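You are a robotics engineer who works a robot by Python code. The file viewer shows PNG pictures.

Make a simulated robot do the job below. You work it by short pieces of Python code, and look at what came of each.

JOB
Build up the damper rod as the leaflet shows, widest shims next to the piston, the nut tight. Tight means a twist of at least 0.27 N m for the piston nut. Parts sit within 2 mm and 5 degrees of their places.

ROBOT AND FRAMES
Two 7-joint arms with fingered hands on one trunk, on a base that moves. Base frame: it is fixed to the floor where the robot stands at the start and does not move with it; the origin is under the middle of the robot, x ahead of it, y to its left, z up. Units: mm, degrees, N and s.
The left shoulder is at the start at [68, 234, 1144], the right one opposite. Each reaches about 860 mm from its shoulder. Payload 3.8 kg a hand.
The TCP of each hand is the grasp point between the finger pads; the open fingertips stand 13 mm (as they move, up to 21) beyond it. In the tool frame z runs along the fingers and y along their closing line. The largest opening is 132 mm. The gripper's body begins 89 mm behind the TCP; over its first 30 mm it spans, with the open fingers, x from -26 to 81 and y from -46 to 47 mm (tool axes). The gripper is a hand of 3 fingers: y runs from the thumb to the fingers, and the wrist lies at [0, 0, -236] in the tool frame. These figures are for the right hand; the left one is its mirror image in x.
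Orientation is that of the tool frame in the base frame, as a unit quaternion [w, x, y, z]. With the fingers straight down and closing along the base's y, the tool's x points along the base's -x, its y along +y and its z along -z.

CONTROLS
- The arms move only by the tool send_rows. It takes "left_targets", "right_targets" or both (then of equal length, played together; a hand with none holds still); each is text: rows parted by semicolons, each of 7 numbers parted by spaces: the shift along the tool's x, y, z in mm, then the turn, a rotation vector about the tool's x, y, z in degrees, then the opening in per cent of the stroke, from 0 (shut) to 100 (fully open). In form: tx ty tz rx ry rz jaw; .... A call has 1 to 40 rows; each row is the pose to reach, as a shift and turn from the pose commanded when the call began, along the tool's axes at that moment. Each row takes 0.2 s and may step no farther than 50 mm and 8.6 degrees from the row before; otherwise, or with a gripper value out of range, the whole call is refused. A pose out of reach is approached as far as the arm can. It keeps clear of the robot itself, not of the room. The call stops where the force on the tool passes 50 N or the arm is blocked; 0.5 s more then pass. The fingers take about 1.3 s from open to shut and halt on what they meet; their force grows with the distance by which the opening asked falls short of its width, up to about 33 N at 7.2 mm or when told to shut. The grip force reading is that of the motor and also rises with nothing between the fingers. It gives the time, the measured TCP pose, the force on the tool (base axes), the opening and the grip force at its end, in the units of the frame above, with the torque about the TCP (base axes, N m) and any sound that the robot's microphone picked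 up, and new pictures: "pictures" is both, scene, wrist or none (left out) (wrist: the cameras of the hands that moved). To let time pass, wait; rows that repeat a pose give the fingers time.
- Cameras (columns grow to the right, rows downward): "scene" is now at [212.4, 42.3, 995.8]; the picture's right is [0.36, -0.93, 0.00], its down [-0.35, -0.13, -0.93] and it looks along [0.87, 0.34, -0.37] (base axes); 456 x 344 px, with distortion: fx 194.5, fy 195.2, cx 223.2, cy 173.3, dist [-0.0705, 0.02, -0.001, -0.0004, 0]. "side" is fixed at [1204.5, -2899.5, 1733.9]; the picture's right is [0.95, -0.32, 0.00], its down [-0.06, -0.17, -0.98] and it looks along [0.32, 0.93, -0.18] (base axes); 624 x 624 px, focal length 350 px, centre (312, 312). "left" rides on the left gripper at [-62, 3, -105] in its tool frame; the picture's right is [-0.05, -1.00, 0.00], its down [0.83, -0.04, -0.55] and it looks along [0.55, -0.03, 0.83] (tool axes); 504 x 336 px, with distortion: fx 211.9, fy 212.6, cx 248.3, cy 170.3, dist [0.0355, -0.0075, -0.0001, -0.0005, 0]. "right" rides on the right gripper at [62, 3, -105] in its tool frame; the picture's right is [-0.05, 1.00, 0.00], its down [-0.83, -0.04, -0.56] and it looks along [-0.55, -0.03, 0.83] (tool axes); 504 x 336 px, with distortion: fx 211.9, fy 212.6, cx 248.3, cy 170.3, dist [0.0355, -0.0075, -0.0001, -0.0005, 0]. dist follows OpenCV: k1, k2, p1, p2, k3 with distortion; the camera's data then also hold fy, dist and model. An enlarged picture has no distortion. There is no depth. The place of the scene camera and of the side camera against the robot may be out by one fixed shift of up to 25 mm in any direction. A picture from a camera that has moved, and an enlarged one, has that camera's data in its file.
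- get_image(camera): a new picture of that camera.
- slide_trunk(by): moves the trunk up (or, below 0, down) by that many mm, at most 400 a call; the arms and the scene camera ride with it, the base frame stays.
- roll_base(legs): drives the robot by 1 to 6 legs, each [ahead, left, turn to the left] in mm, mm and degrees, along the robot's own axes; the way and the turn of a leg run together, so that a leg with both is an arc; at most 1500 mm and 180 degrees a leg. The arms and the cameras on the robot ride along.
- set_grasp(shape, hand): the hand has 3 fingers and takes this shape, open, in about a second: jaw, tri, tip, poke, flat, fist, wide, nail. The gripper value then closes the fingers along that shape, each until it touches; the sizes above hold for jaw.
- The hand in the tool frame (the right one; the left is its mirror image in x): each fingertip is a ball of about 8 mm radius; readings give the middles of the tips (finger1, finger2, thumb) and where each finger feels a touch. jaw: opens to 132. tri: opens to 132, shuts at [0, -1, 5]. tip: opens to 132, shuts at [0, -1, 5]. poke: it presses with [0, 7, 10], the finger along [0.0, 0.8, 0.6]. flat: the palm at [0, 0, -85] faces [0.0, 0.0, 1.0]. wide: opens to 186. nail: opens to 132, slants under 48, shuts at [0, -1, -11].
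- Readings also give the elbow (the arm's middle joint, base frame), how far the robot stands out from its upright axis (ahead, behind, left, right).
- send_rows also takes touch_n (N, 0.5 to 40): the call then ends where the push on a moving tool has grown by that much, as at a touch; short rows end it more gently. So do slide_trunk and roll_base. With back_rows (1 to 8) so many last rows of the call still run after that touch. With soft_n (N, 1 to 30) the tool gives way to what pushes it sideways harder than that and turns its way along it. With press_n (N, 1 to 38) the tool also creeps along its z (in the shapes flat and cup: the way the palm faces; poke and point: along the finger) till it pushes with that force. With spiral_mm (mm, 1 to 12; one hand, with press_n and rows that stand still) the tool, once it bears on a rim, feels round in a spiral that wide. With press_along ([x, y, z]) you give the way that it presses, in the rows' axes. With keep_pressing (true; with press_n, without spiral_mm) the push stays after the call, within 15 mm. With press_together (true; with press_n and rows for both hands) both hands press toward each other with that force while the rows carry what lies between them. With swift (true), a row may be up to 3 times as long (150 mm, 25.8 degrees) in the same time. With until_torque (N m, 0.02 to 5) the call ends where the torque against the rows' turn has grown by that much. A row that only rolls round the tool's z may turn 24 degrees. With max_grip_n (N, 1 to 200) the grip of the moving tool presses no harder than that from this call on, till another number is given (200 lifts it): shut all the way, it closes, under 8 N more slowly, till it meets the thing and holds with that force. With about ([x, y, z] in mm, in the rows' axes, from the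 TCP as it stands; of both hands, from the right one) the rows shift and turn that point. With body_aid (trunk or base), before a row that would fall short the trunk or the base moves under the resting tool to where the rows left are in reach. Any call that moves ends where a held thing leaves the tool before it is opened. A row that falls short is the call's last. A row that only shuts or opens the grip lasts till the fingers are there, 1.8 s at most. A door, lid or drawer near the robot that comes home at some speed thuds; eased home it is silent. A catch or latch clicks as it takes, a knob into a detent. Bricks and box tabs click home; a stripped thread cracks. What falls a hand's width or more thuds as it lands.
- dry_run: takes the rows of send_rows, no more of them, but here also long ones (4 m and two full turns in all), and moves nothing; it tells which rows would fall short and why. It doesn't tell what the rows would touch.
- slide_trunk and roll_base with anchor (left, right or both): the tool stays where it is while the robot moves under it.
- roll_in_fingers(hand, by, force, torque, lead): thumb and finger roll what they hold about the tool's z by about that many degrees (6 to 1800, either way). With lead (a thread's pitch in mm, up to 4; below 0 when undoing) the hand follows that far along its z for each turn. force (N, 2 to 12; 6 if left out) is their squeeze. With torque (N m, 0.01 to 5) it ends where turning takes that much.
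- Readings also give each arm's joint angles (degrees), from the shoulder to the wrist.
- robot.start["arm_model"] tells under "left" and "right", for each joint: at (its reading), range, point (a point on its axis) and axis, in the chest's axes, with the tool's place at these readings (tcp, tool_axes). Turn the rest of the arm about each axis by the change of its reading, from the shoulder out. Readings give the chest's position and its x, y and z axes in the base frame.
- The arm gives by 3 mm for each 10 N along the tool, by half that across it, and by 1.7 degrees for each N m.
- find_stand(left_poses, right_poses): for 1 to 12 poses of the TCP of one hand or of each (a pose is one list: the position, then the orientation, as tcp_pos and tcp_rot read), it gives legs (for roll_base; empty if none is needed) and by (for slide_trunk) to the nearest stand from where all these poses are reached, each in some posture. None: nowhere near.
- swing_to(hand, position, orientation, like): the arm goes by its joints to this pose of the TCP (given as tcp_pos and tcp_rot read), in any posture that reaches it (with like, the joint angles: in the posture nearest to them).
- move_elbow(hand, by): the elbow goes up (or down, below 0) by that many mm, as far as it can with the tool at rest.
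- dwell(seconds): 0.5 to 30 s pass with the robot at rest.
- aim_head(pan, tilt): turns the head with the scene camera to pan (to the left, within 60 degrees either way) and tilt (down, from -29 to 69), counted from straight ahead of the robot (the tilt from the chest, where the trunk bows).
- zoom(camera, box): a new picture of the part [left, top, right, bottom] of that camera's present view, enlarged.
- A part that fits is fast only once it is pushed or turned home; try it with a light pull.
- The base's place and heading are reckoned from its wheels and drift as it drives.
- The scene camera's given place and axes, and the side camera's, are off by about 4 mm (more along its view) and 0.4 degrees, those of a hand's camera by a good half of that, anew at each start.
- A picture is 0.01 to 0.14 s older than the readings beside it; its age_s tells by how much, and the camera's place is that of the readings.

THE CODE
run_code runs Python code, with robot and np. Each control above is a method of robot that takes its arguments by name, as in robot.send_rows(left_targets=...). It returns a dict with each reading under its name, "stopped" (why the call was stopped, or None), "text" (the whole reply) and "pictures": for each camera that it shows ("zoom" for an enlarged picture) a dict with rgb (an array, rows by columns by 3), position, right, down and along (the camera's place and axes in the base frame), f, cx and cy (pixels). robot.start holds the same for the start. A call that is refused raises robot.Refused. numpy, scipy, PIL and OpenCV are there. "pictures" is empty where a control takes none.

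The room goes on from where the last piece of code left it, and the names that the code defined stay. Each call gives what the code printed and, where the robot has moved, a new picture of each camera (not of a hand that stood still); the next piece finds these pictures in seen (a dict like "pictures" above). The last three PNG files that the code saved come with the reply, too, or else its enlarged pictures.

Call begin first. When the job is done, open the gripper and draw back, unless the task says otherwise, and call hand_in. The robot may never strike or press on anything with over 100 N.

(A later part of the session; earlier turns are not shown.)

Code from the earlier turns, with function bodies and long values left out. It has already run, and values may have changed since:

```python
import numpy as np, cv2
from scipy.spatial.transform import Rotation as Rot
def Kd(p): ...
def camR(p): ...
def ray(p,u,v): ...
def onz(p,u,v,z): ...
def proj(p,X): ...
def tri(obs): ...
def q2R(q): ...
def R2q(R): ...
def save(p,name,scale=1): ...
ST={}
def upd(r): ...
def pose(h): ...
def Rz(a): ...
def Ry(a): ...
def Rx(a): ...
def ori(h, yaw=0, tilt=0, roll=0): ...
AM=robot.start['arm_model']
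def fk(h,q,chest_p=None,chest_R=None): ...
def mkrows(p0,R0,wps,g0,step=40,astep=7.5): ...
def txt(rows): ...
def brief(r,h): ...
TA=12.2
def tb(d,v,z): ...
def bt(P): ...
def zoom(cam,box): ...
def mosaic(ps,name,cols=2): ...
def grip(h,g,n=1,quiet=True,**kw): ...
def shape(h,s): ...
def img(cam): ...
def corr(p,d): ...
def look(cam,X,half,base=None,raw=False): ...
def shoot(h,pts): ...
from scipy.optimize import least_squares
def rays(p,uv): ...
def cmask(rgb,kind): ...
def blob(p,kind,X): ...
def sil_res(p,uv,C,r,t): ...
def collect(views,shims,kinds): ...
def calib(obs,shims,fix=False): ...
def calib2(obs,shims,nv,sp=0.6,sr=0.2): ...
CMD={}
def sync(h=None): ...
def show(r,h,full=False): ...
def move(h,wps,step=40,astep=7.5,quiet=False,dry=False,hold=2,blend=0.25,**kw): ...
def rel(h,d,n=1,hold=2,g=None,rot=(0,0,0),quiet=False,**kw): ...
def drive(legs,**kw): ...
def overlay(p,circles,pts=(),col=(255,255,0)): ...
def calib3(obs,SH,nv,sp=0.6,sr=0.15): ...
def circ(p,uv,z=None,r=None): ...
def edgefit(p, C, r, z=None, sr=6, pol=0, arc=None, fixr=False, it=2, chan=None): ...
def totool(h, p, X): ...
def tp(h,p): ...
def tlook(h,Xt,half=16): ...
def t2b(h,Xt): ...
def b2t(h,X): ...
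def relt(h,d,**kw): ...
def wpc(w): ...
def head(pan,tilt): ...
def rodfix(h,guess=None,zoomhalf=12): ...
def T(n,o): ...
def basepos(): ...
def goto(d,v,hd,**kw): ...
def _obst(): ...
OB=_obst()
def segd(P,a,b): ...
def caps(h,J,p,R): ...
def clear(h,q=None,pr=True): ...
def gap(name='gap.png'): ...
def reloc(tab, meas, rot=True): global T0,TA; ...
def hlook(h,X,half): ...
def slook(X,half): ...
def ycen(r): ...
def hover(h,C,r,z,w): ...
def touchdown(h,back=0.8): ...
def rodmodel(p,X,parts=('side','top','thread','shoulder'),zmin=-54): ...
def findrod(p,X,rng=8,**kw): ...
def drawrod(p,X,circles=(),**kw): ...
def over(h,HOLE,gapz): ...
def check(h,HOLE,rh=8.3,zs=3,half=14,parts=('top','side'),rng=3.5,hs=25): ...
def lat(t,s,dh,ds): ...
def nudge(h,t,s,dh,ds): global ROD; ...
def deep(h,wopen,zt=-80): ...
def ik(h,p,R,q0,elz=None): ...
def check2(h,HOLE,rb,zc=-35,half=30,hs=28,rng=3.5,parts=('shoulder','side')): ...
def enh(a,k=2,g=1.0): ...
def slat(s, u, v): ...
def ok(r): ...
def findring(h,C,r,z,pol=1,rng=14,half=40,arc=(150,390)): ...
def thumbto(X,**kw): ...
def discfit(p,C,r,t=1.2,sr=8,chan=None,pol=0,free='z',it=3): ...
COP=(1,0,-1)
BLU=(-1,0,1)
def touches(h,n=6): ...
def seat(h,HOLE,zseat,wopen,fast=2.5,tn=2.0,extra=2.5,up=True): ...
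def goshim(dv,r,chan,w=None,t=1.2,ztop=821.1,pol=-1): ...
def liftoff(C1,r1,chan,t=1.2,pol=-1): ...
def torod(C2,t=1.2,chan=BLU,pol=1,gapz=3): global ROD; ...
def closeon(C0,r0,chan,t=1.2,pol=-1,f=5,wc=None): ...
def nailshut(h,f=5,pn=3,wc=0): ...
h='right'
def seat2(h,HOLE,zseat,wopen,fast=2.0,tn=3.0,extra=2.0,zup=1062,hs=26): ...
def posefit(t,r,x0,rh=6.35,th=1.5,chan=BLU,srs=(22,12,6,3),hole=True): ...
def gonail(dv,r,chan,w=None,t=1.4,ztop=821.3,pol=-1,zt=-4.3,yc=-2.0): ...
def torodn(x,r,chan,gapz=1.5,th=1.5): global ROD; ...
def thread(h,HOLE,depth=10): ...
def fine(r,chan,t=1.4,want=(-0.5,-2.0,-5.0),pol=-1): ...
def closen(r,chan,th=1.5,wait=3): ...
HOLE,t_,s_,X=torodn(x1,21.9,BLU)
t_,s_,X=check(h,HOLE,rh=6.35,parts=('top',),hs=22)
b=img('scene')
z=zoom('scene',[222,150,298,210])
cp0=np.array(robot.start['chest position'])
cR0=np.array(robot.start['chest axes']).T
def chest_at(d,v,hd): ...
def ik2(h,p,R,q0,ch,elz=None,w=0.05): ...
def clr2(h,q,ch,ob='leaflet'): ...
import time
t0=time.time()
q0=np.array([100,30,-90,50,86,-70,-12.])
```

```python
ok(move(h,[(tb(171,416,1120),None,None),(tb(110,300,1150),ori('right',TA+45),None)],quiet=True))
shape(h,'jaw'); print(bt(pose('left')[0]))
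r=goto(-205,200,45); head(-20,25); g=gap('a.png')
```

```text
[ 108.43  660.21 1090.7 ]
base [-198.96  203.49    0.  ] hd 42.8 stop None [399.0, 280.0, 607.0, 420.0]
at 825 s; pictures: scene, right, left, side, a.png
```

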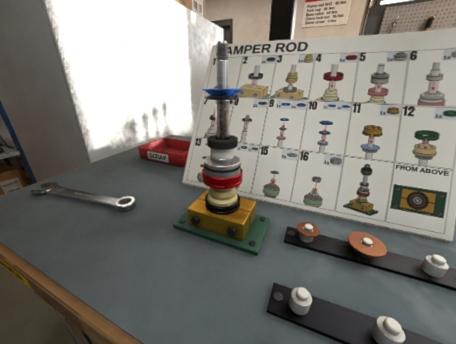

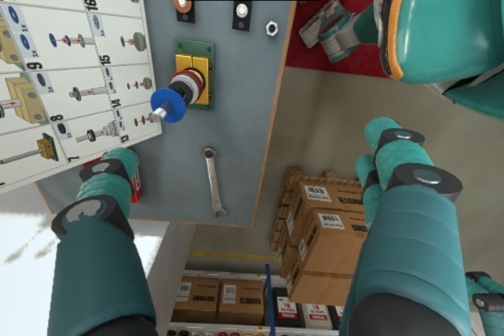

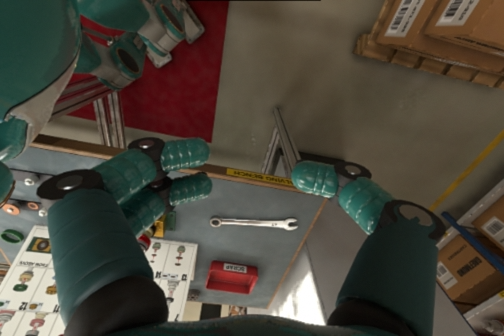

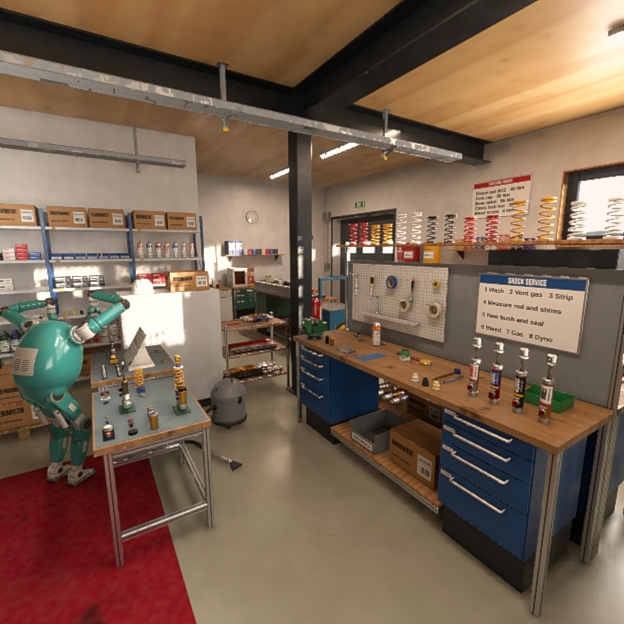

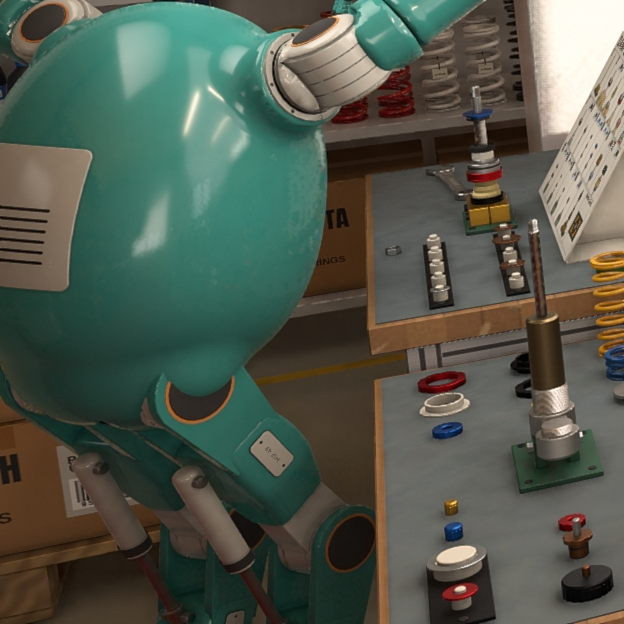

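```python
r=goto(-175,205,45)
ROD=tb(172,416.5,1028)
Rg=ori('right',TA+120)
W=[(ROD-Rg@np.array([30,-1,60.]),Rg,50)]
move(h,W,dry=True); ok(move(h,W)); clear(h)
t1=hlook(h,ROD-[0,0,15],40); X,sc=findrod(t1,ROD,rng=22,parts=('top','side','thread')); print('rod',bt(X),sc)
C,r1,q=discfit(t1,[X[0],X[1],982],21.9,1.4,sr=14,chan=BLU,pol=-1,free='z',it=4); print(bt(C),q)
save(drawrod(t1,X,[(C,21.9)]),'a.png')
```

```text
base [-187.36  207.1     0.  ] hd 42.7 stop stopped in leg 1: the robot was blocked (the scanner: something stands in the base's way); the commanded pose is now the measured one [399.0, 280.0, 607.0, 420.0]
every row is in reach
stop=None p=[ 506.6  305.3 1088.5] F=[0.17, 0.36, 0.18] T=[0.01, 0.0, -0.03] w=69.5 gf=0.0 q=[120.4, 52.3, -66.5, 105.3, 112.2, -99.9, -84.2] el=[ 301.86  188.64 1262.6 ]
clear {'leaflet': (167, 'elbow'), 'rod': (148, 'palm'), 'spring': (305, 'upper')}
rod [ 180.32  409.81 1028.  ] 0.79
[180.37 410.17 982.6 ] 0.7
at 829 s; pictures: scene, right, left, side, a.png
```

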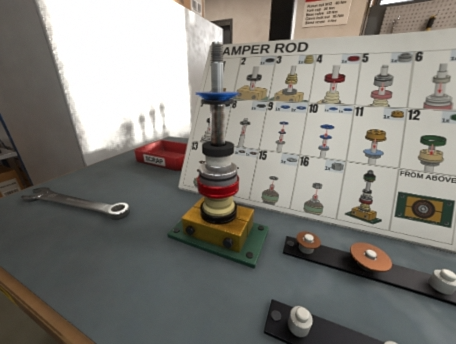

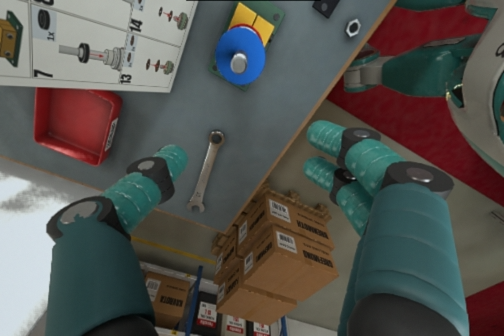

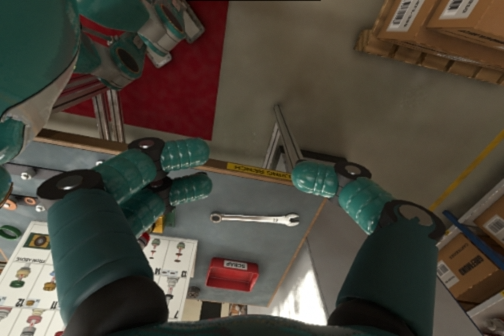

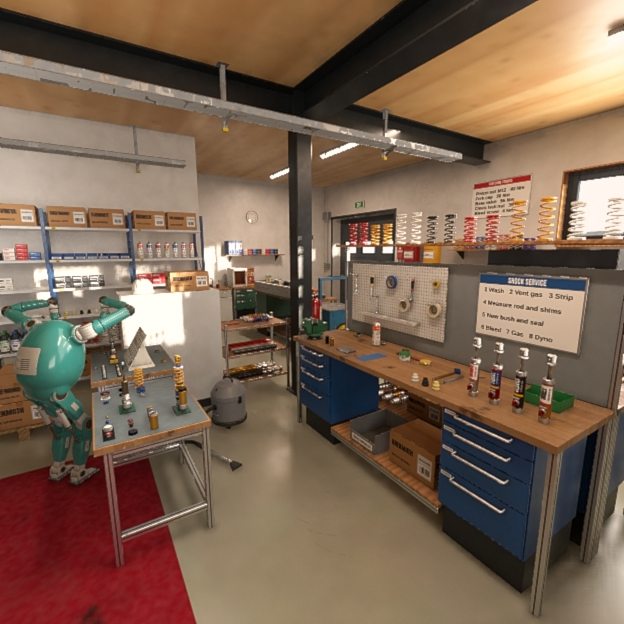

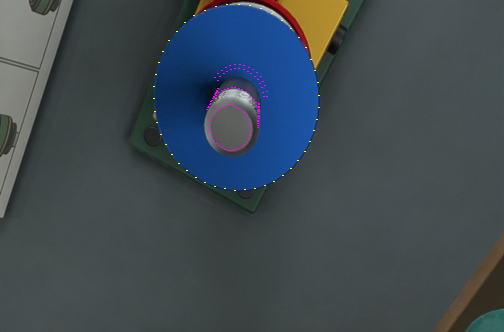

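```python
ROD=X.copy(); reloc([(172,416.5)],[ROD],rot=False)
W=[(tb(170,400,1120),None,None),(tb(230,120,1100),ori('right',TA+90),None)]
move(h,W,dry=True); ok(move(h,W)); clear(h)
b=img('right'); save(b,'a.png',2)
C=tb(189,105,821.3); p=hlook(h,C,30); C,r1,q=discfit(p,C,16.8,1.4,sr=30,chan=COP,pol=-1,free='r',it=5); print(bt(C),r1,q)
C2=tb(189,238,821.3); p2=hlook(h,C2,30); C2,r2,q=discfit(p2,C2,19.8,1.4,sr=30,chan=COP,pol=-1,free='r',it=5); print(bt(C2),r2,q)
p3=hlook(h,tb(318,57,806),40)
mosaic([overlay(p,[(C,r1)]),overlay(p2,[(C2,r2)]),overlay(p3,[(tb(318,57,810),24)])],'b.png',3)
```

```text
frame [ 463.96 -163.62    0.  ] 12.897071390767362
every row is in reach
stop=None p=[ 658.8    7.2 1099.1] F=[0.36, 0.02, -0.47] T=[-0.02, -0.04, 0.0] w=65.8 gf=0.0 q=[116.4, 122.7, -62.8, 136.4, 128.3, -103.8, -91.6] el=[ 197.2  -160.44 1250.  ]
clear {'leaflet': (182, 'palm'), 'rod': (320, 'palm'), 'spring': (266, 'upper')}
[181.51 103.9  821.3 ] 16.927314869347107 0.92
[185.3  236.07 821.3 ] 19.842934518142314 0.82
Traceback (most recent call last):
  File "code143", line 7, in <module>
    p3=hlook(h,tb(318,57,806),40)
Refused: -1.0222105420520222 is not a number from 0 to 336
at 831 s; pictures: scene, right, side, a.png
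```

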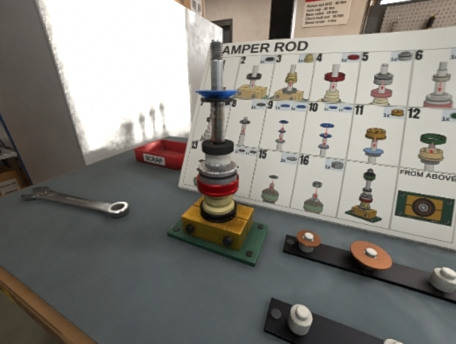

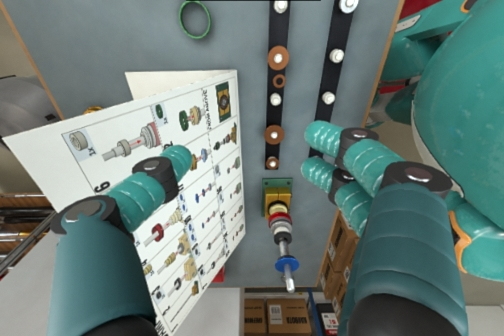

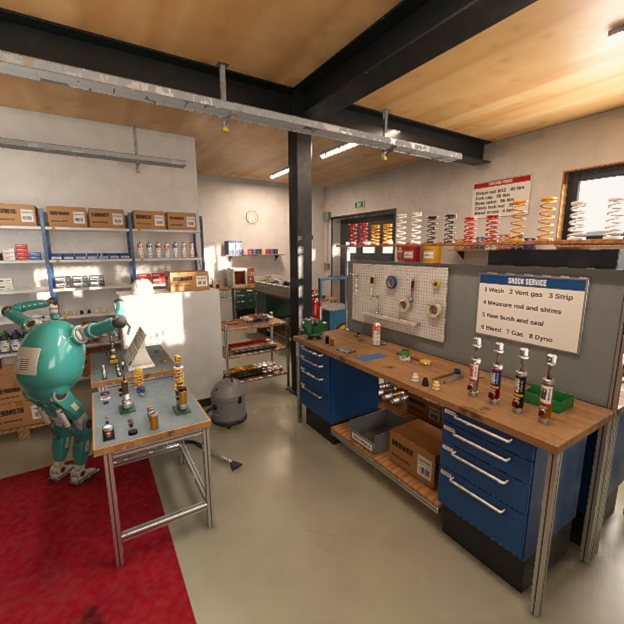

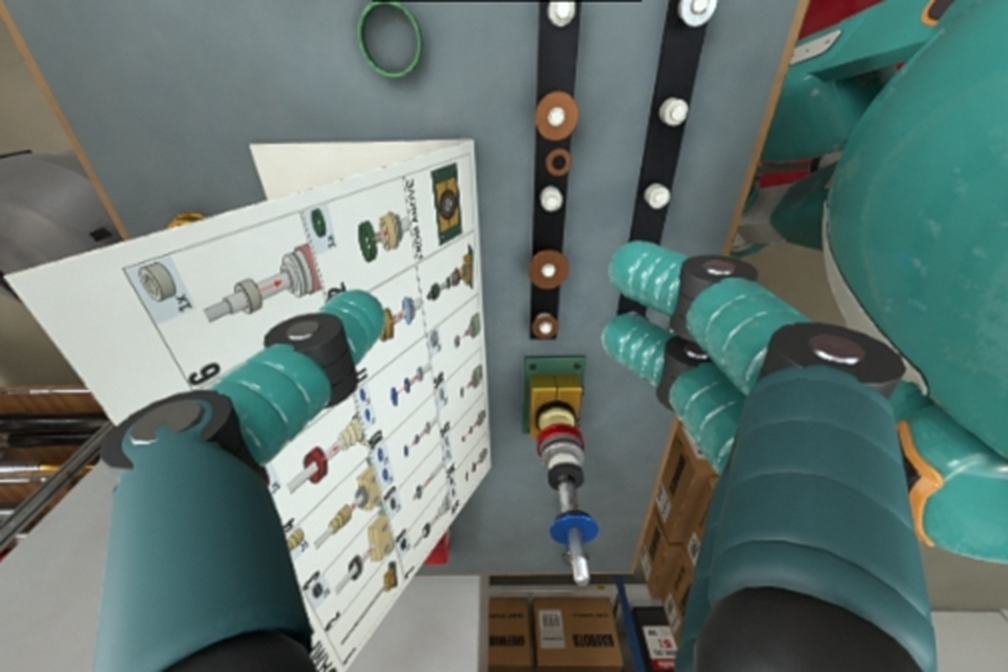

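```python
reloc([(172,416.5),(189,105),(189,238)],[ROD,C,C2]); print(basepos())
def tlook(h,Xt,half=16):
    b=tp(h,img(h)); u,v=proj(b,Xt); dist=(np.array(Xt)-b['position'])@b['along']
    H,W=b['rgb'].shape[:2]; hh=min(max(half*b['f']/dist,H/12),H/2); hw=hh*W/H
    u=np.clip(u,hw,W-hw); v=np.clip(v,hh,H-hh)
    z=zoom(h,[max(u-hw,0),max(v-hh,0),min(u+hw,W),min(v+hh,H)]); return tp(h,z)
W=[(tb(330,40,1120),None,None),(tb(500,60,1100),None,None),(tb(520,130,1080),None,None)]
move(h,W,dry=True)
ch=(np.array(ST['chest position']),np.array(ST['chest axes']).T)
for yaw in (90,45,0,-45):
  for elz in (1150,1200,1250,1350):
    q,e=ik2('right',tb(525,209,818),ori('right',TA+yaw),np.array(ST['right_joint angles']),ch,elz)
    print(yaw,elz,round(e,1),clr2('right',q,ch),q.round(0),bt(fk('right',q,*ch)[2][3]).round(0))
```

```text
frame [ 453.67 -162.42    0.  ] 11.519925073295658
(array([-190.92,  205.8 ]), 44.08007492670434)
every row is in reach
90 1150 0.0 (17, 'fore') [  81.   83.  -79.   75.  100.  -70. -126.] [ 334.   -1. 1150.]
90 1200 0.0 (32, 'fore') [ 105.   81. -117.   75.  115.  -58. -131.] [ 336.   29. 1200.]
90 1250 0.2 (41, 'fore') [ 118.   76. -141.   74.  131.  -50. -137.] [ 333.   61. 1230.]
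90 1350 0.2 (42, 'fore') [ 121.   73. -147.   74.  136.  -48. -140.] [ 331.   73. 1238.]
45 1150 0.0 (17, 'fore') [ 81.  83. -79.  75. 100. -70. -81.] [ 334.   -1. 1150.]
45 1200 0.0 (32, 'fore') [ 105.   81. -117.   75.  116.  -58.  -86.] [ 336.   29. 1200.]
45 1250 0.0 (43, 'fore') [ 121.   73. -147.   74.  136.  -48.  -95.] [ 332.   73. 1238.]
45 1350 0.2 (42, 'fore') [ 121.   73. -147.   74.  136.  -48.  -95.] [ 331.   73. 1238.]
0 1150 0.0 (17, 'fore') [ 81.  83. -79.  75. 100. -70. -36.] [ 334.   -1. 1150.]
0 1200 0.0 (32, 'fore') [ 105.   81. -117.   75.  116.  -58.  -41.] [ 336.   29. 1200.]
0 1250 0.1 (41, 'fore') [ 119.   75. -142.   74.  132.  -50.  -48.] [ 333.   65. 1232.]
0 1350 0.2 (42, 'fore') [ 121.   73. -147.   74.  136.  -48.  -50.] [ 332.   73. 1238.]
-45 1150 0.0 (17, 'fore') [ 81.  83. -79.  75. 100. -70.   9.] [ 334.   -1. 1150.]
-45 1200 0.0 (32, 'fore') [ 105.   81. -117.   75.  116.  -58.    4.] [ 336.   29. 1200.]
-45 1250 0.0 (43, 'fore') [ 121.   73. -147.   74.  136.  -48.   -5.] [ 332.   73. 1238.]
-45 1350 0.2 (42, 'fore') [ 121.   73. -147.   74.  136.  -48.   -5.] [ 332.   73. 1238.]
at 831 s; pictures: scene, side
```

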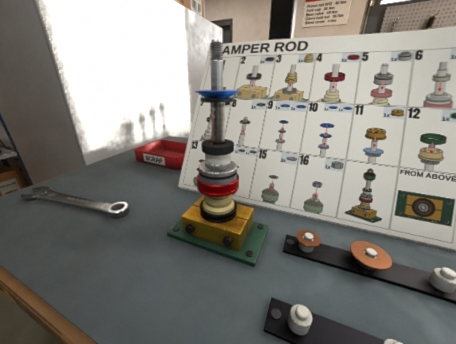

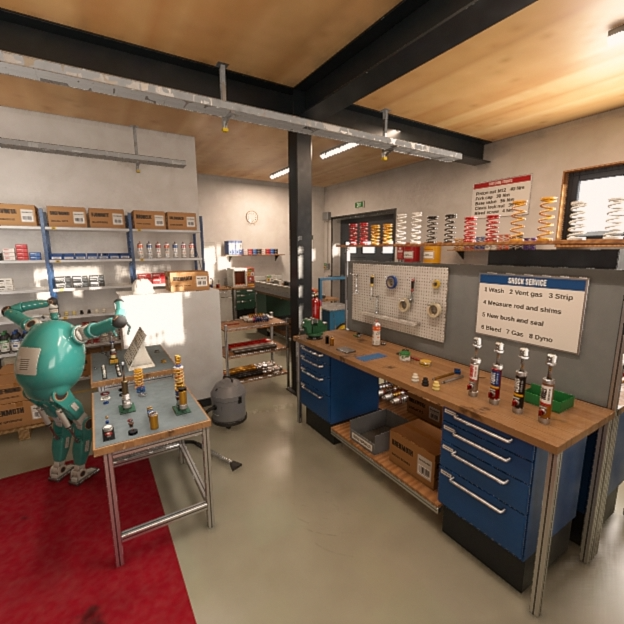

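```python
W=[(tb(330,30,1120),ori('right',TA+90),None),(tb(500,50,1100),None,None),(tb(525,120,1060),None,None)]
ok(move(h,W,step=25)); clear(h)
b=img('right'); save(b,'a.png',2)
p=hlook(h,tb(525,209,812),40); save(overlay(p,[(tb(525,209,818),22)]),'b.png',1.5)
z=robot.zoom(camera="side",box=[90,290,190,390])['pictures']['zoom']; save(z,'c.png')
```

```text
stop=None p=[ 945.5   58.5 1059.7] F=[0.4, 0.64, 0.05] T=[-0.03, 0.03, 0.0] w=65.8 gf=0.0 q=[97.6, 100.0, -67.8, 74.8, 102.4, -101.7, -135.9] el=[ 294.6   -62.37 1229.1 ]
clear {'leaflet': (119, 'palm'), 'rod': (366, 'upper'), 'spring': (243, 'upper')}
at 835 s; pictures: scene, right, side, a.png, b.png, c.png
```

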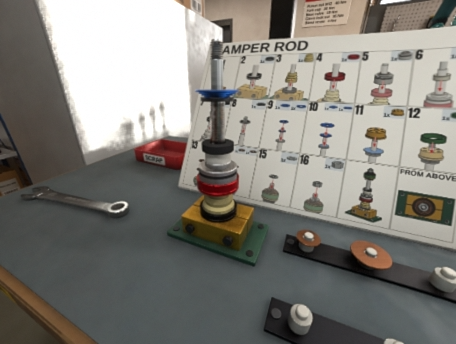

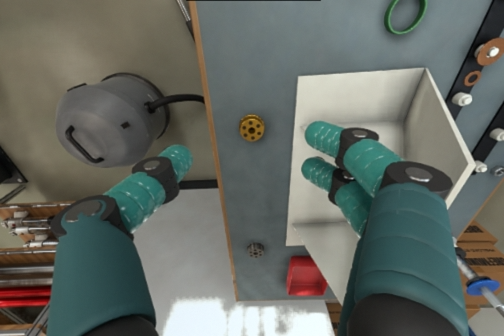

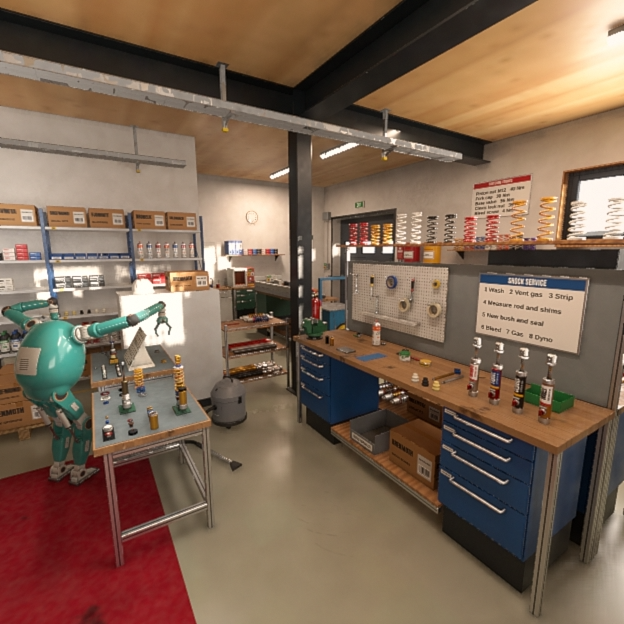

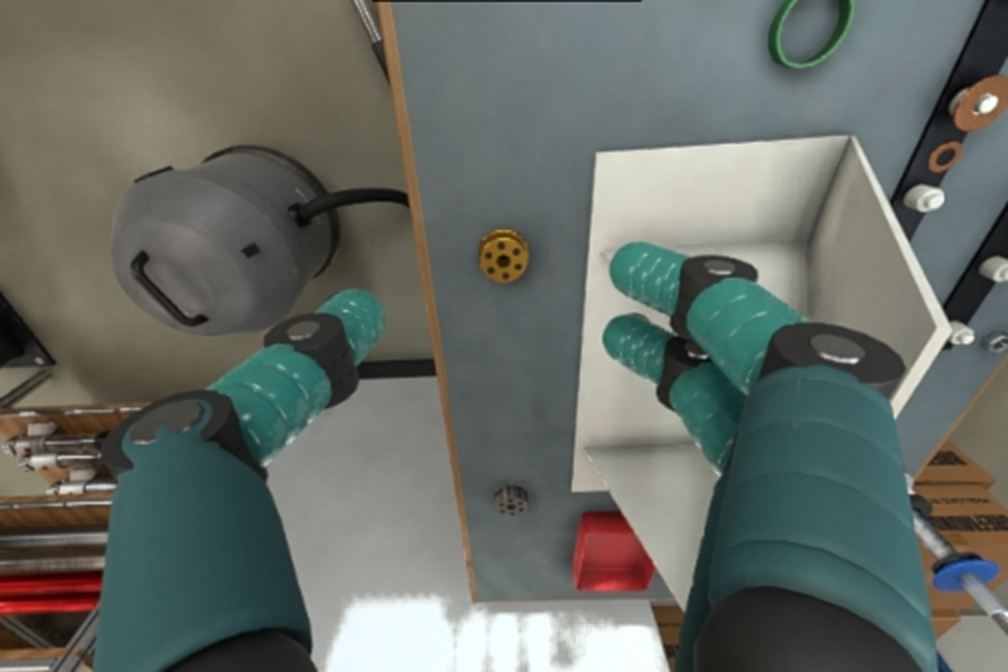

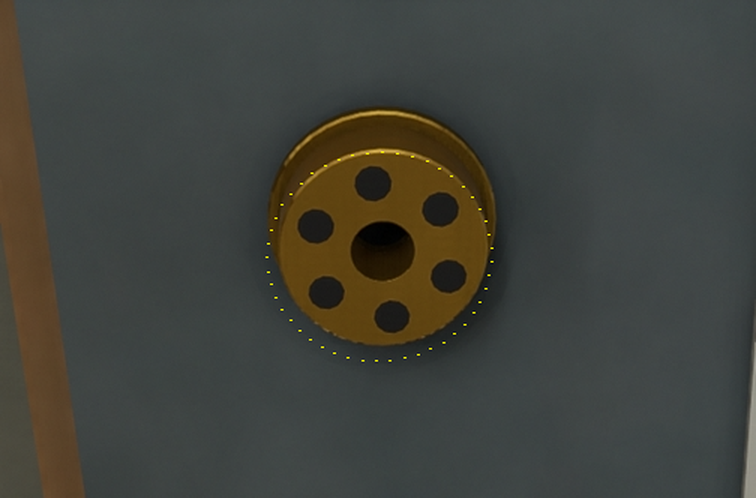

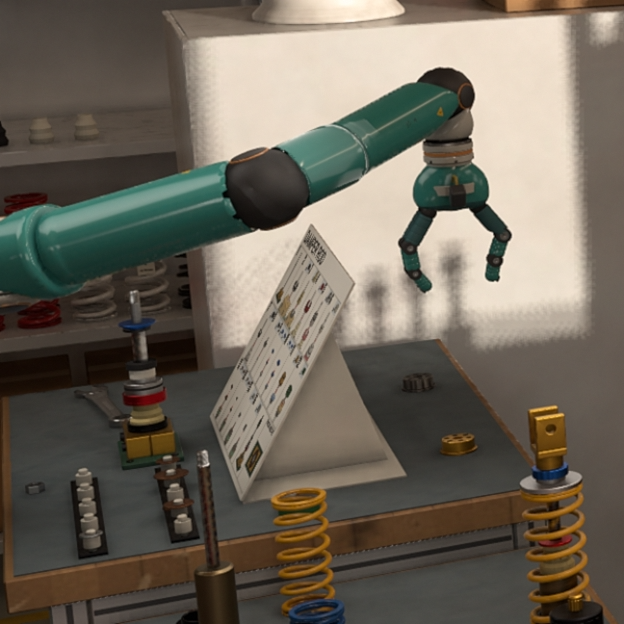

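```python
GLD=(1,0.3,-1.3)
pa=p
ok(move(h,[(tb(525,207,1020),None,None)],step=20,touch_n=8)); clear(h)
r=upd(robot.move_elbow(hand='right',by=60)); show(r,h,True); clear(h)
ok(move(h,[(tb(525,207,930),None,None)],step=15,touch_n=8)); c=clear(h)
pb=hlook(h,tb(525,207,812),34); save(pb,'a.png',1.5)
```

```text
stop=None p=[ 925.7  144.7 1017.4] F=[0.21, 0.59, -0.11] T=[0.01, -0.01, -0.03] w=65.8 gf=0.1 q=[99.0, 89.5, -71.5, 74.1, 101.1, -96.7, -127.3] el=[ 322.03  -11.42 1212.3 ]
clear {'leaflet': (91, 'palm'), 'rod': (351, 'upper'), 'spring': (239, 'upper')}
stop=None p=[ 925.8  144.8 1017.1] F=[0.3, 0.3, -0.1] T=[-0.01, -0.01, -0.03] w=65.8 gf=0.0 q=[131.1, 88.5, -118.0, 74.0, 115.1, -84.7, -131.2] el=[ 309.82    1.27 1268.8 ]
clear {'leaflet': (91, 'palm'), 'rod': (355, 'upper'), 'spring': (280, 'upper')}
stop=None p=[925.7 144.6 929.4] F=[0.2, -0.14, 0.23] T=[0.02, -0.02, 0.01] w=65.8 gf=0.1 q=[121.5, 87.2, -120.1, 77.4, 115.6, -71.9, -130.6] el=[ 318.99    4.71 1246.5 ]
clear {'leaflet': (77, 'palm'), 'rod': (350, 'upper'), 'spring': (268, 'upper')}
at 846 s; pictures: scene, right, side, a.png
```

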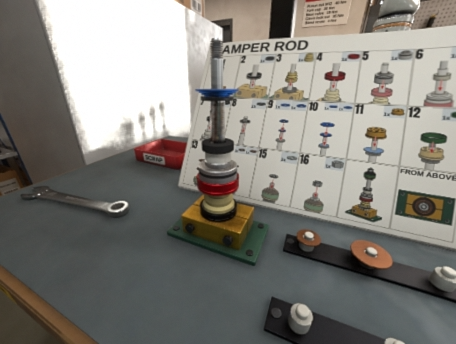

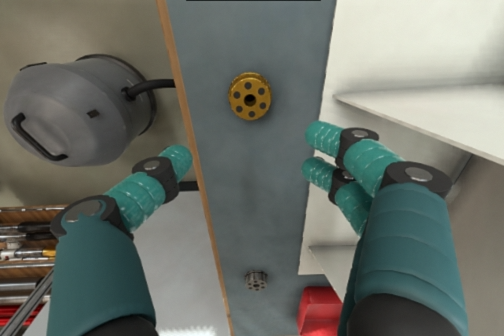

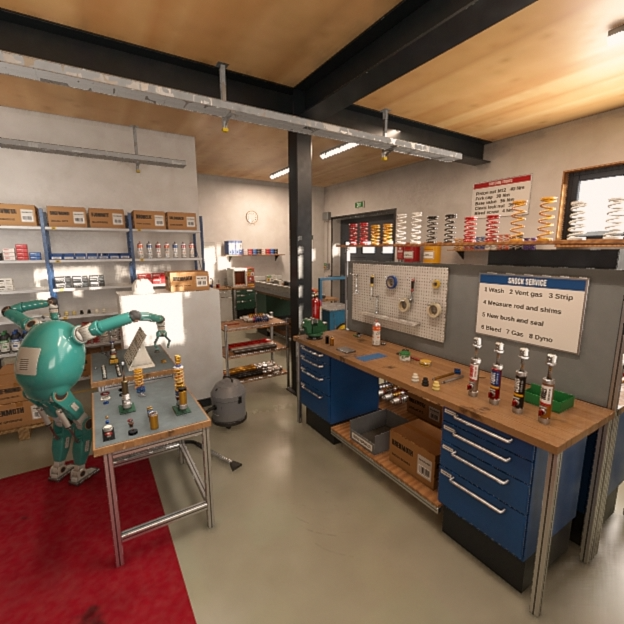

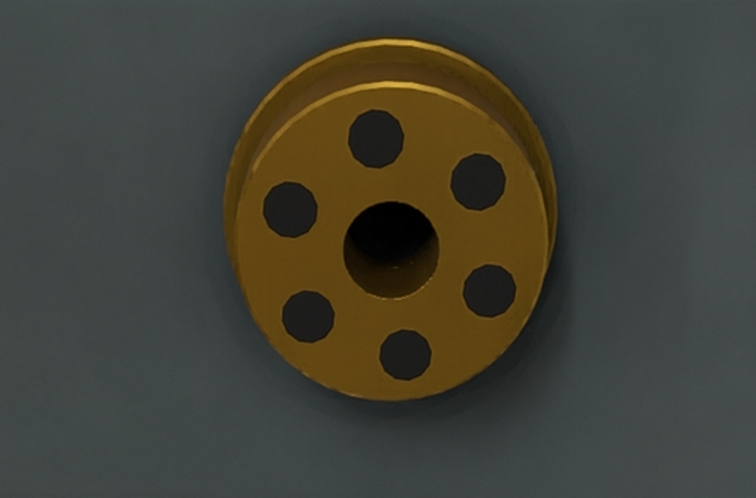

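```python
def ports(p,X,rp=14.3):
    a=cv2.GaussianBlur(np.asarray(p['rgb']).astype(np.float32),(0,0),0.8); g=(a[...,0]-a[...,2])/(a.sum(2)+20)
    m=(g<0.13).astype(np.uint8); n,lab,st,cen=cv2.connectedComponentsWithStats(m)
    sc=p['f']/((np.array(X)-p['position'])@p['along']); A=np.pi*(3.5*sc)**2; c0=proj(p,X)
    out=[cen[i] for i in range(1,n) if 0.45*A<st[i,4]<1.6*A and np.linalg.norm(cen[i]-c0)<22*sc and st[i,4]>0.65*st[i,2]*st[i,3]]
    return np.array(out)
ua,ub=ports(pa,tb(525,207,818)),ports(pb,tb(525,207,818)); print(len(ua),len(ub))
for z in (816,818,820,822,824):
    Ca,ra=circ(pa,ua,z); Cb,rb=circ(pb,ub,z); print(z,bt(Ca),round(ra,2),bt(Cb),round(rb,2))
ok(move(h,[(tb(525,207,860),None,None)],step=10,touch_n=6)); c=clear(h)
pc=hlook(h,tb(525,207,812),34); uc=ports(pc,tb(525,207,818)); print(len(uc))
for z in (816,818,820,822,824):
    Cc,rc=circ(pc,uc,z); print(z,bt(Cc),round(rc,2))
save(pc,'a.png',1.5)
z=robot.zoom(camera="side",box=[90,290,190,390])['pictures']['zoom']; save(z,'c.png')
```

```text
7 7
816 [524.3  210.17 816.  ] 13.04 [523.34 208.87 816.  ] 13.0
818 [524.29 209.29 818.  ] 12.97 [523.32 208.28 818.  ] 12.88
820 [524.27 208.42 820.  ] 12.89 [523.31 207.69 820.  ] 12.76
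822 [524.26 207.54 822.  ] 12.82 [523.3 207.1 822. ] 12.64
824 [524.25 206.66 824.  ] 12.74 [523.28 206.51 824.  ] 12.52
stop=None p=[926.5 144.6 860.9] F=[0.49, -0.03, -0.1] T=[-0.04, -0.03, -0.01] w=65.8 gf=0.1 q=[113.1, 83.7, -121.5, 76.7, 117.1, -62.1, -131.2] el=[ 327.87   20.25 1221.7 ]
clear {'leaflet': (58, 'fore'), 'rod': (345, 'upper'), 'spring': (256, 'upper')}
7
816 [523.57 208.72 816.  ] 13.15
818 [523.55 207.85 818.  ] 12.97
820 [523.53 206.99 820.  ] 12.79
822 [523.51 206.13 822.  ] 12.62
824 [523.49 205.26 824.  ] 12.44
at 849 s; pictures: scene, right, side, a.png, c.png
```

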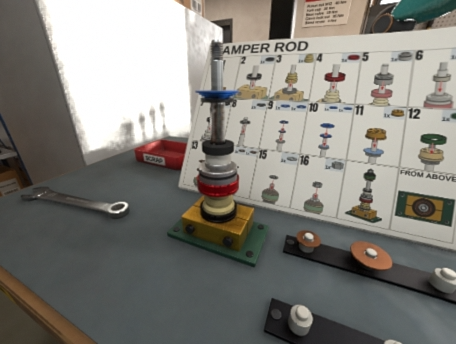

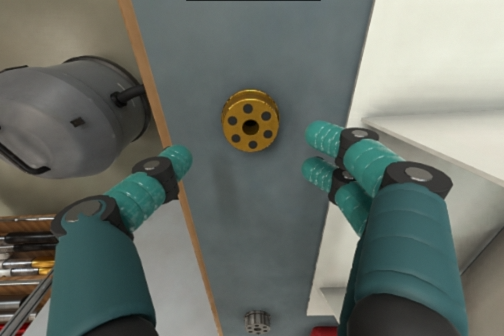

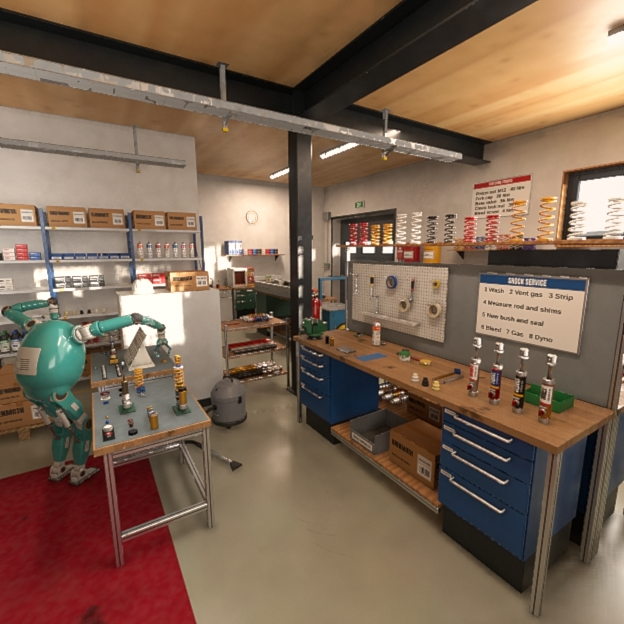

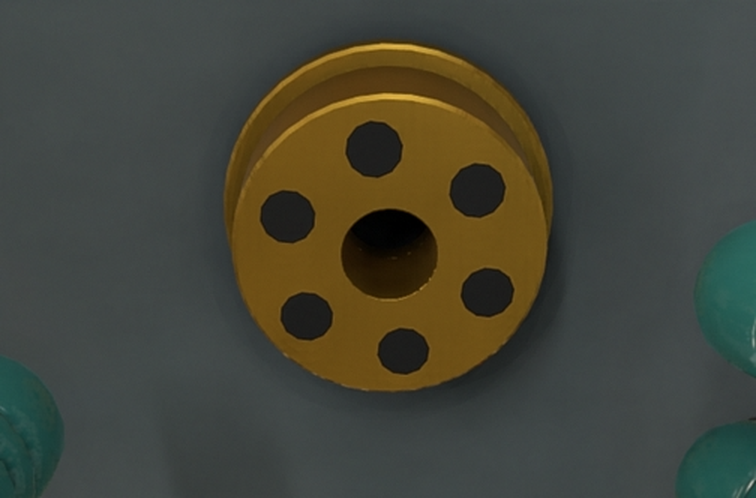

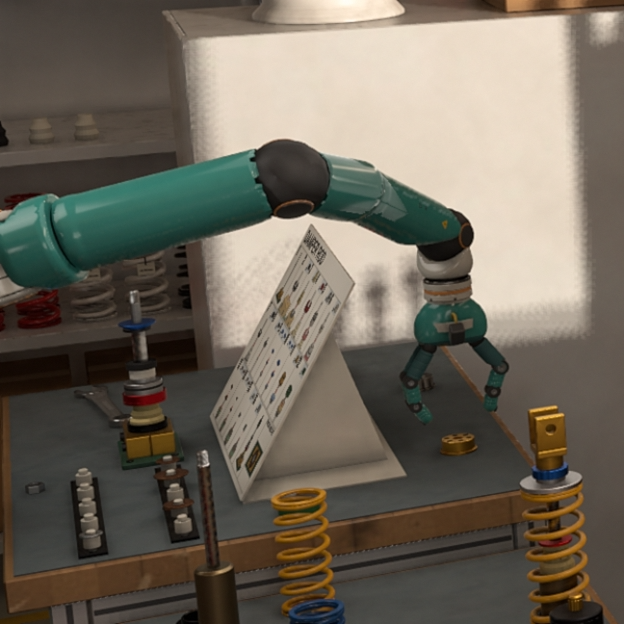

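```python
def ports(p,X,rp=14.3):
    a=cv2.GaussianBlur(np.asarray(p['rgb']).astype(np.float32),(0,0),0.8); g=(a[...,0]-a[...,2])/(a.sum(2)+20)
    m=(g<0.13).astype(np.uint8); n,lab,st,cen=cv2.connectedComponentsWithStats(m)
    sc=p['f']/((np.array(X)-p['position'])@p['along']); A=np.pi*(3.5*sc)**2; c0=proj(p,X)
    out=np.array([cen[i] for i in range(1,n) if 0.45*A<st[i,4]<1.6*A and np.linalg.norm(cen[i]-c0)<22*sc and st[i,4]>0.65*st[i,2]*st[i,3]])
    return out[np.linalg.norm(out-out.mean(0),axis=1)>8*sc]
ua,ub,uc=[ports(k,tb(524,207,818)) for k in (pa,pb,pc)]
for z in (817,819,821):
    print(z,[ (bt(circ(k,u,z)[0])[:2].round(1).tolist(),round(circ(k,u,z)[1],2)) for k,u in ((pa,ua),(pb,ub),(pc,uc))])
Cc,rc=circ(pc,uc,818.5)
T,rt,q=edgefit(pc,Cc,21,sr=8,pol=-1,chan=GLD,arc=[(200,340)]); print('top',bt(T),rt,q)
B,rb,q=edgefit(pc,Cc,6.35,sr=6,pol=1); print('bore',bt(B),rb,q)
Fl,rf,q=edgefit(pc,[Cc[0],Cc[1],800.5],24,sr=12,pol=-1,chan=GLD,arc=[(10,170)]); print('flange',bt(Fl),rf,q)
save(overlay(pc,[(T,rt),(B,rb),(Fl,rf)]),'a.png',1.5)
```

```text
817 [([524.3, 207.5], np.float64(14.13)), ([523.3, 206.1], np.float64(14.18)), ([523.5, 206.0], np.float64(14.19))]
819 [([524.3, 206.6], np.float64(14.04)), ([523.3, 205.5], np.float64(14.05)), ([523.5, 205.2], np.float64(14.0))]
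821 [([524.3, 205.8], np.float64(13.96)), ([523.3, 205.0], np.float64(13.91)), ([523.5, 204.3], np.float64(13.81))]
top [523.54 205.24 818.5 ] 20.298324338218286 1.0
bore [523.52 205.33 818.5 ] 6.242433236982643 1.0
flange [523.59 206.48 800.5 ] 23.43515255810319 1.0
at 849 s; pictures: a.png
```

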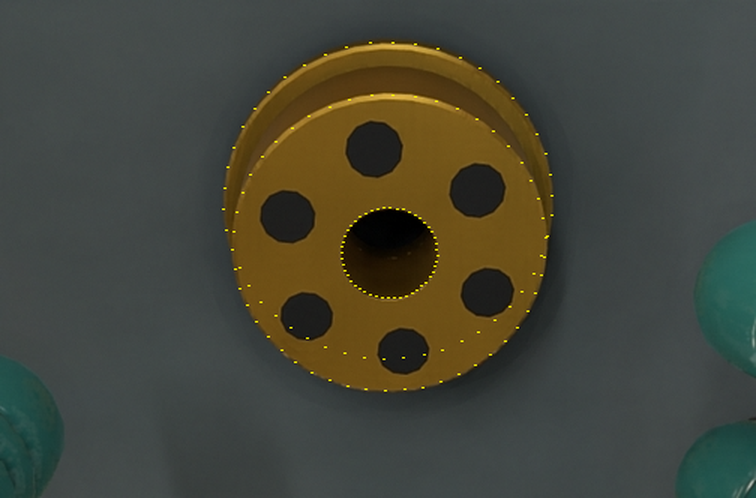

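```python
PC=np.r_[(Fl[:2]+T[:2])/2,816.5]
r=upd(robot.move_elbow(hand='right',by=20)); clear(h)
ok(hover(h,PC,20.6,840,60)); clear(h)
pd_=hlook(h,PC,30); ud=ports(pd_,PC); Cd,rd=circ(pd_,ud,r=14.2); print(len(ud),bt(Cd),rd)
Cd,rd=circ(pd_,ud,816.5); print(bt(Cd),rd)
ok(hover(h,Cd,20.6,832,60)); r=ok(rel(h,[0,0,817-CMD[h][0][2]],n=6,touch_n=3)); clear(h)
t0=tlook(h,[0,1,0],32); u0=ports(t0,[0,1,0.5]); print(len(u0),circ(t0,u0,0.5), ycen(20.6))
z=robot.zoom(camera="side",box=[130,330,190,390])['pictures']['zoom']; mosaic([t0,z],'c.png')
```

```text
clear {'leaflet': (62, 'fore'), 'rod': (341, 'upper'), 'spring': (274, 'upper')}
clear {'leaflet': (50, 'fore'), 'rod': (337, 'upper'), 'spring': (268, 'upper')}
6 [523.41 206.33 817.44] 14.2
[523.43 206.79 816.5 ] 14.304959049747863
stop=None p=[925.6 145.  817.2] F=[-0.2, -0.39, -0.18] T=[0.02, 0.0, -0.04] w=58.9 gf=0.0
clear {'leaflet': (35, 'fore'), 'rod': (335, 'upper'), 'spring': (248, 'upper')}
6 (array([0.02, 0.95, 0.5 ]), np.float64(14.370937791995166)) 0.8196302055758053
at 854 s; pictures: scene, right, side, c.png
```

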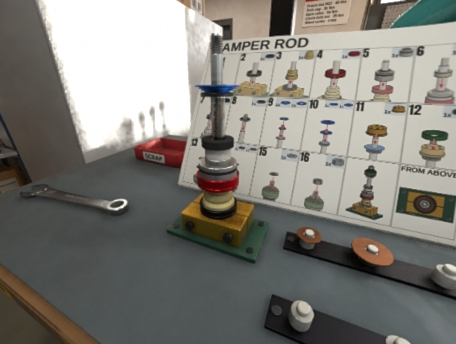

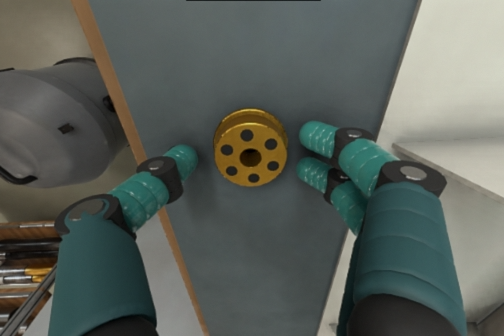

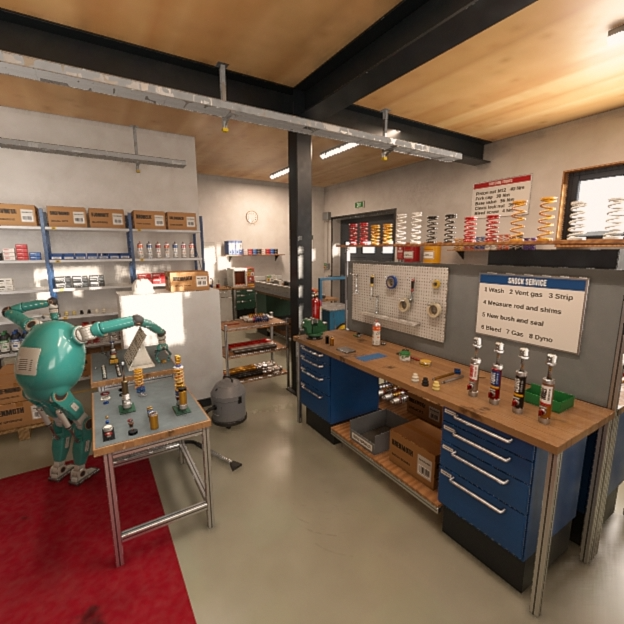

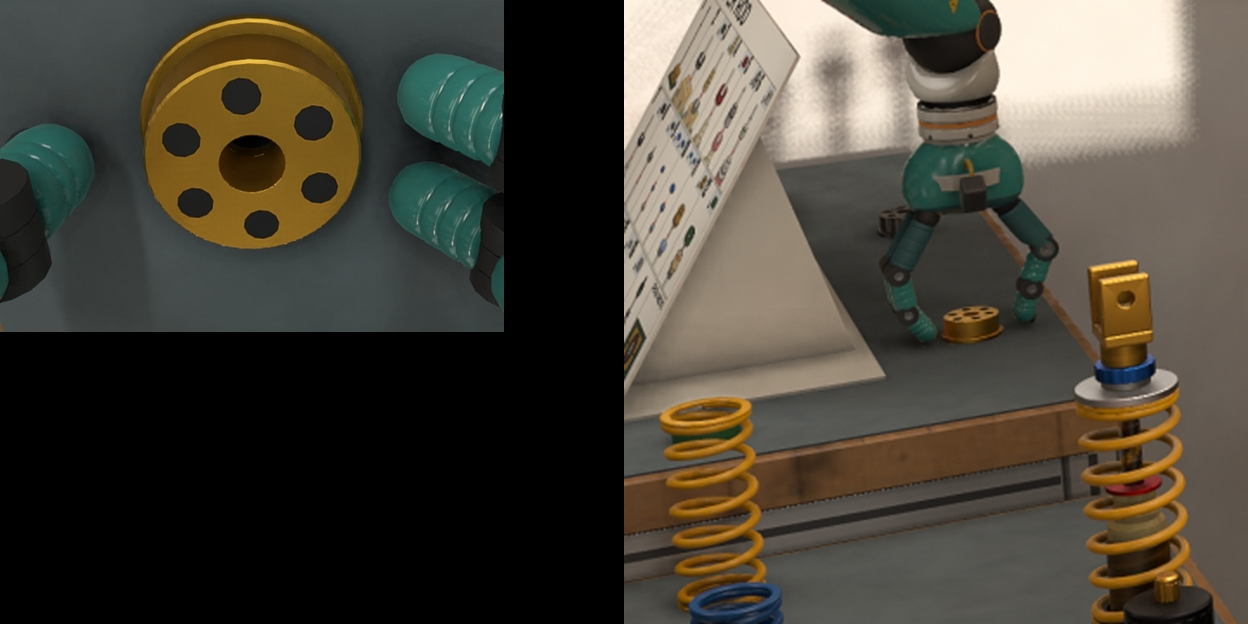

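```python
def portpose(t,X0,rp=14.25):
    u=ports(t,X0); assert len(u)==6,len(u)
    C,_=circ(t,u,X0[2]); o,w=rays(t,u); P=o+w*((X0[2]-o[2])/w[:,2])[:,None]; ang=np.arctan2(*(P-C)[:,1::-1].T); k=np.round((ang-ang[0])/(np.pi/3))
    def f(y):
        R=Rot.from_rotvec(np.radians([y[3],y[4],0])).as_matrix(); a=y[5]+k*np.pi/3
        return (proj(t,y[:3]+rp*np.c_[np.cos(a),np.sin(a),0*a]@R.T)-u).ravel()
    s=least_squares(f,np.r_[C,0,0,ang[0]]); return s.x[:5],round(float(np.sqrt(np.mean(s.fun**2))),2)
print(portpose(t0,[0,1,0]))
r=grip(h,0,n=3,max_grip_n=10); show(r,h); print(touches(h,3))
t1=tlook(h,[0,1,0],28); print(portpose(t1,[0,1,0]))
r=ok(rel(h,[0,0,20],n=5)); robot.dwell(seconds=2); print(touches(h,3))
t2=tlook(h,[0,1,0],28); xp,e=portpose(t2,[0,1,0]); print(xp,e); mosaic([t1,t2],'a.png')
```

```text
(array([ 0.51,  0.98, -0.32,  0.32, -0.11]), 0.03)
stop=None p=[925.7 145.  817.1] F=[0.01, 0.08, 0.1] T=[0.01, 0.0, 0.02] w=33.6 gf=7.0
   | right_touch: [[8.5, 20.2, 4.9], [-8.8, 18.9, 4.6], [-0.2, -19.3, 4.2]]
[[  9.1   19.97   5.2 ]
 [ -8.53  19.2    5.17]
 [ -0.07 -19.03   3.87]]
(array([ 0.48,  0.42, -0.6 ,  0.75, -0.15]), 0.03)
stop=None p=[925.  145.  836.9] F=[-0.12, -0.18, -0.51] T=[0.02, 0.02, 0.01] w=32.4 gf=9.9
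   | right_touch: [[8.6, 19.8, 6.0], [-8.5, 19.2, 5.9], [-0.8, -19.0, 3.6]]
[[  9.    19.8    6.13]
 [ -8.83  19.     4.87]
 [ -0.27 -19.03   4.13]]
[ 0.54  0.48 -0.37  0.68 -0.91] 0.02
at 862 s; pictures: scene, right, side, a.png
```

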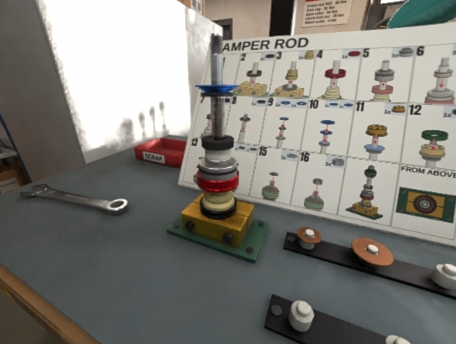

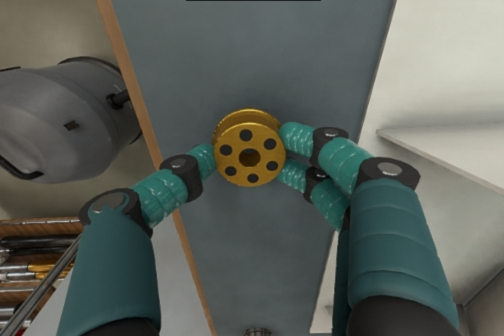

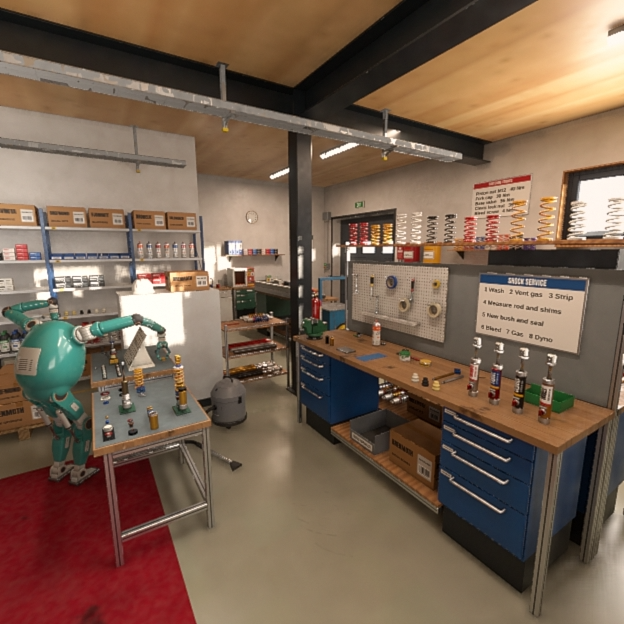

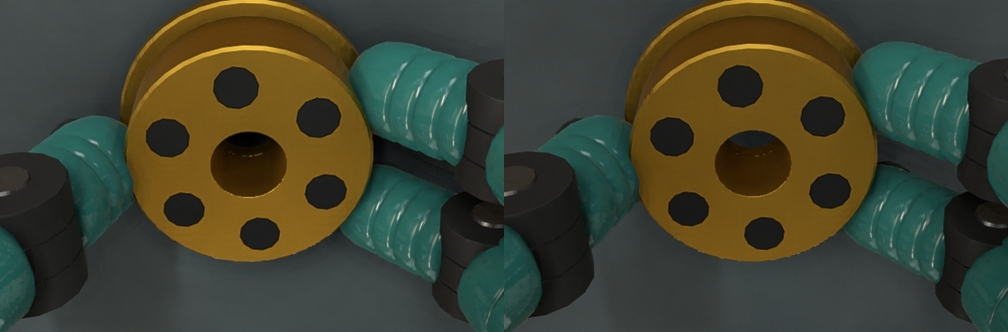

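```python
Rg=ori('right',TA+100)
ok(move(h,[(tb(525,207,960),None,None),(tb(525,120,1060),None,None)],step=20,hold=0,touch_n=10,quiet=True)); clear(h)
W=[(tb(490,40,1100),None,None),(tb(330,30,1120),None,None),(tb(190,250,1110),Rg,None),(tb(175,400,1085),None,None),(ROD-Rg@np.array([34,0,36.]),None,None)]
move(h,W,step=25,dry=True)
ok(move(h,W,step=25)); clear(h)
head(-37,8)
t1=hlook(h,ROD-[0,0,15],22); X,sc=findrod(t1,ROD,rng=6,parts=('top','side','thread')); print('rod',bt(X),sc)
t2=tlook(h,[0,1,0],28); xp,e=portpose(t2,[0,1,0]); print(xp,e); mosaic([drawrod(t1,X),t2],'a.png')
```

```text
clear {'leaflet': (118, 'palm'), 'rod': (374, 'upper'), 'spring': (272, 'upper')}
every row is in reach
stop=None p=[ 525.5  313.4 1063.8] F=[0.18, 0.76, -0.87] T=[-0.01, 0.06, 0.01] w=32.7 gf=9.6 q=[123.1, 54.9, -74.4, 105.1, 112.4, -94.4, -67.0] el=[ 304.94  190.15 1265.6 ]
   | right_touch: [[9.1, 20.0, 5.0], [-9.5, 17.8, 5.5], [0.3, -19.7, 4.2]]
clear {'leaflet': (171, 'elbow'), 'rod': (125, 'palm'), 'spring': (308, 'upper')}
rod [ 170.87  416.19 1028.  ] 0.73
[ 0.5  -0.01 -0.62 -0.04 -1.26] 0.04
at 881 s; pictures: scene, right, side, a.png
```

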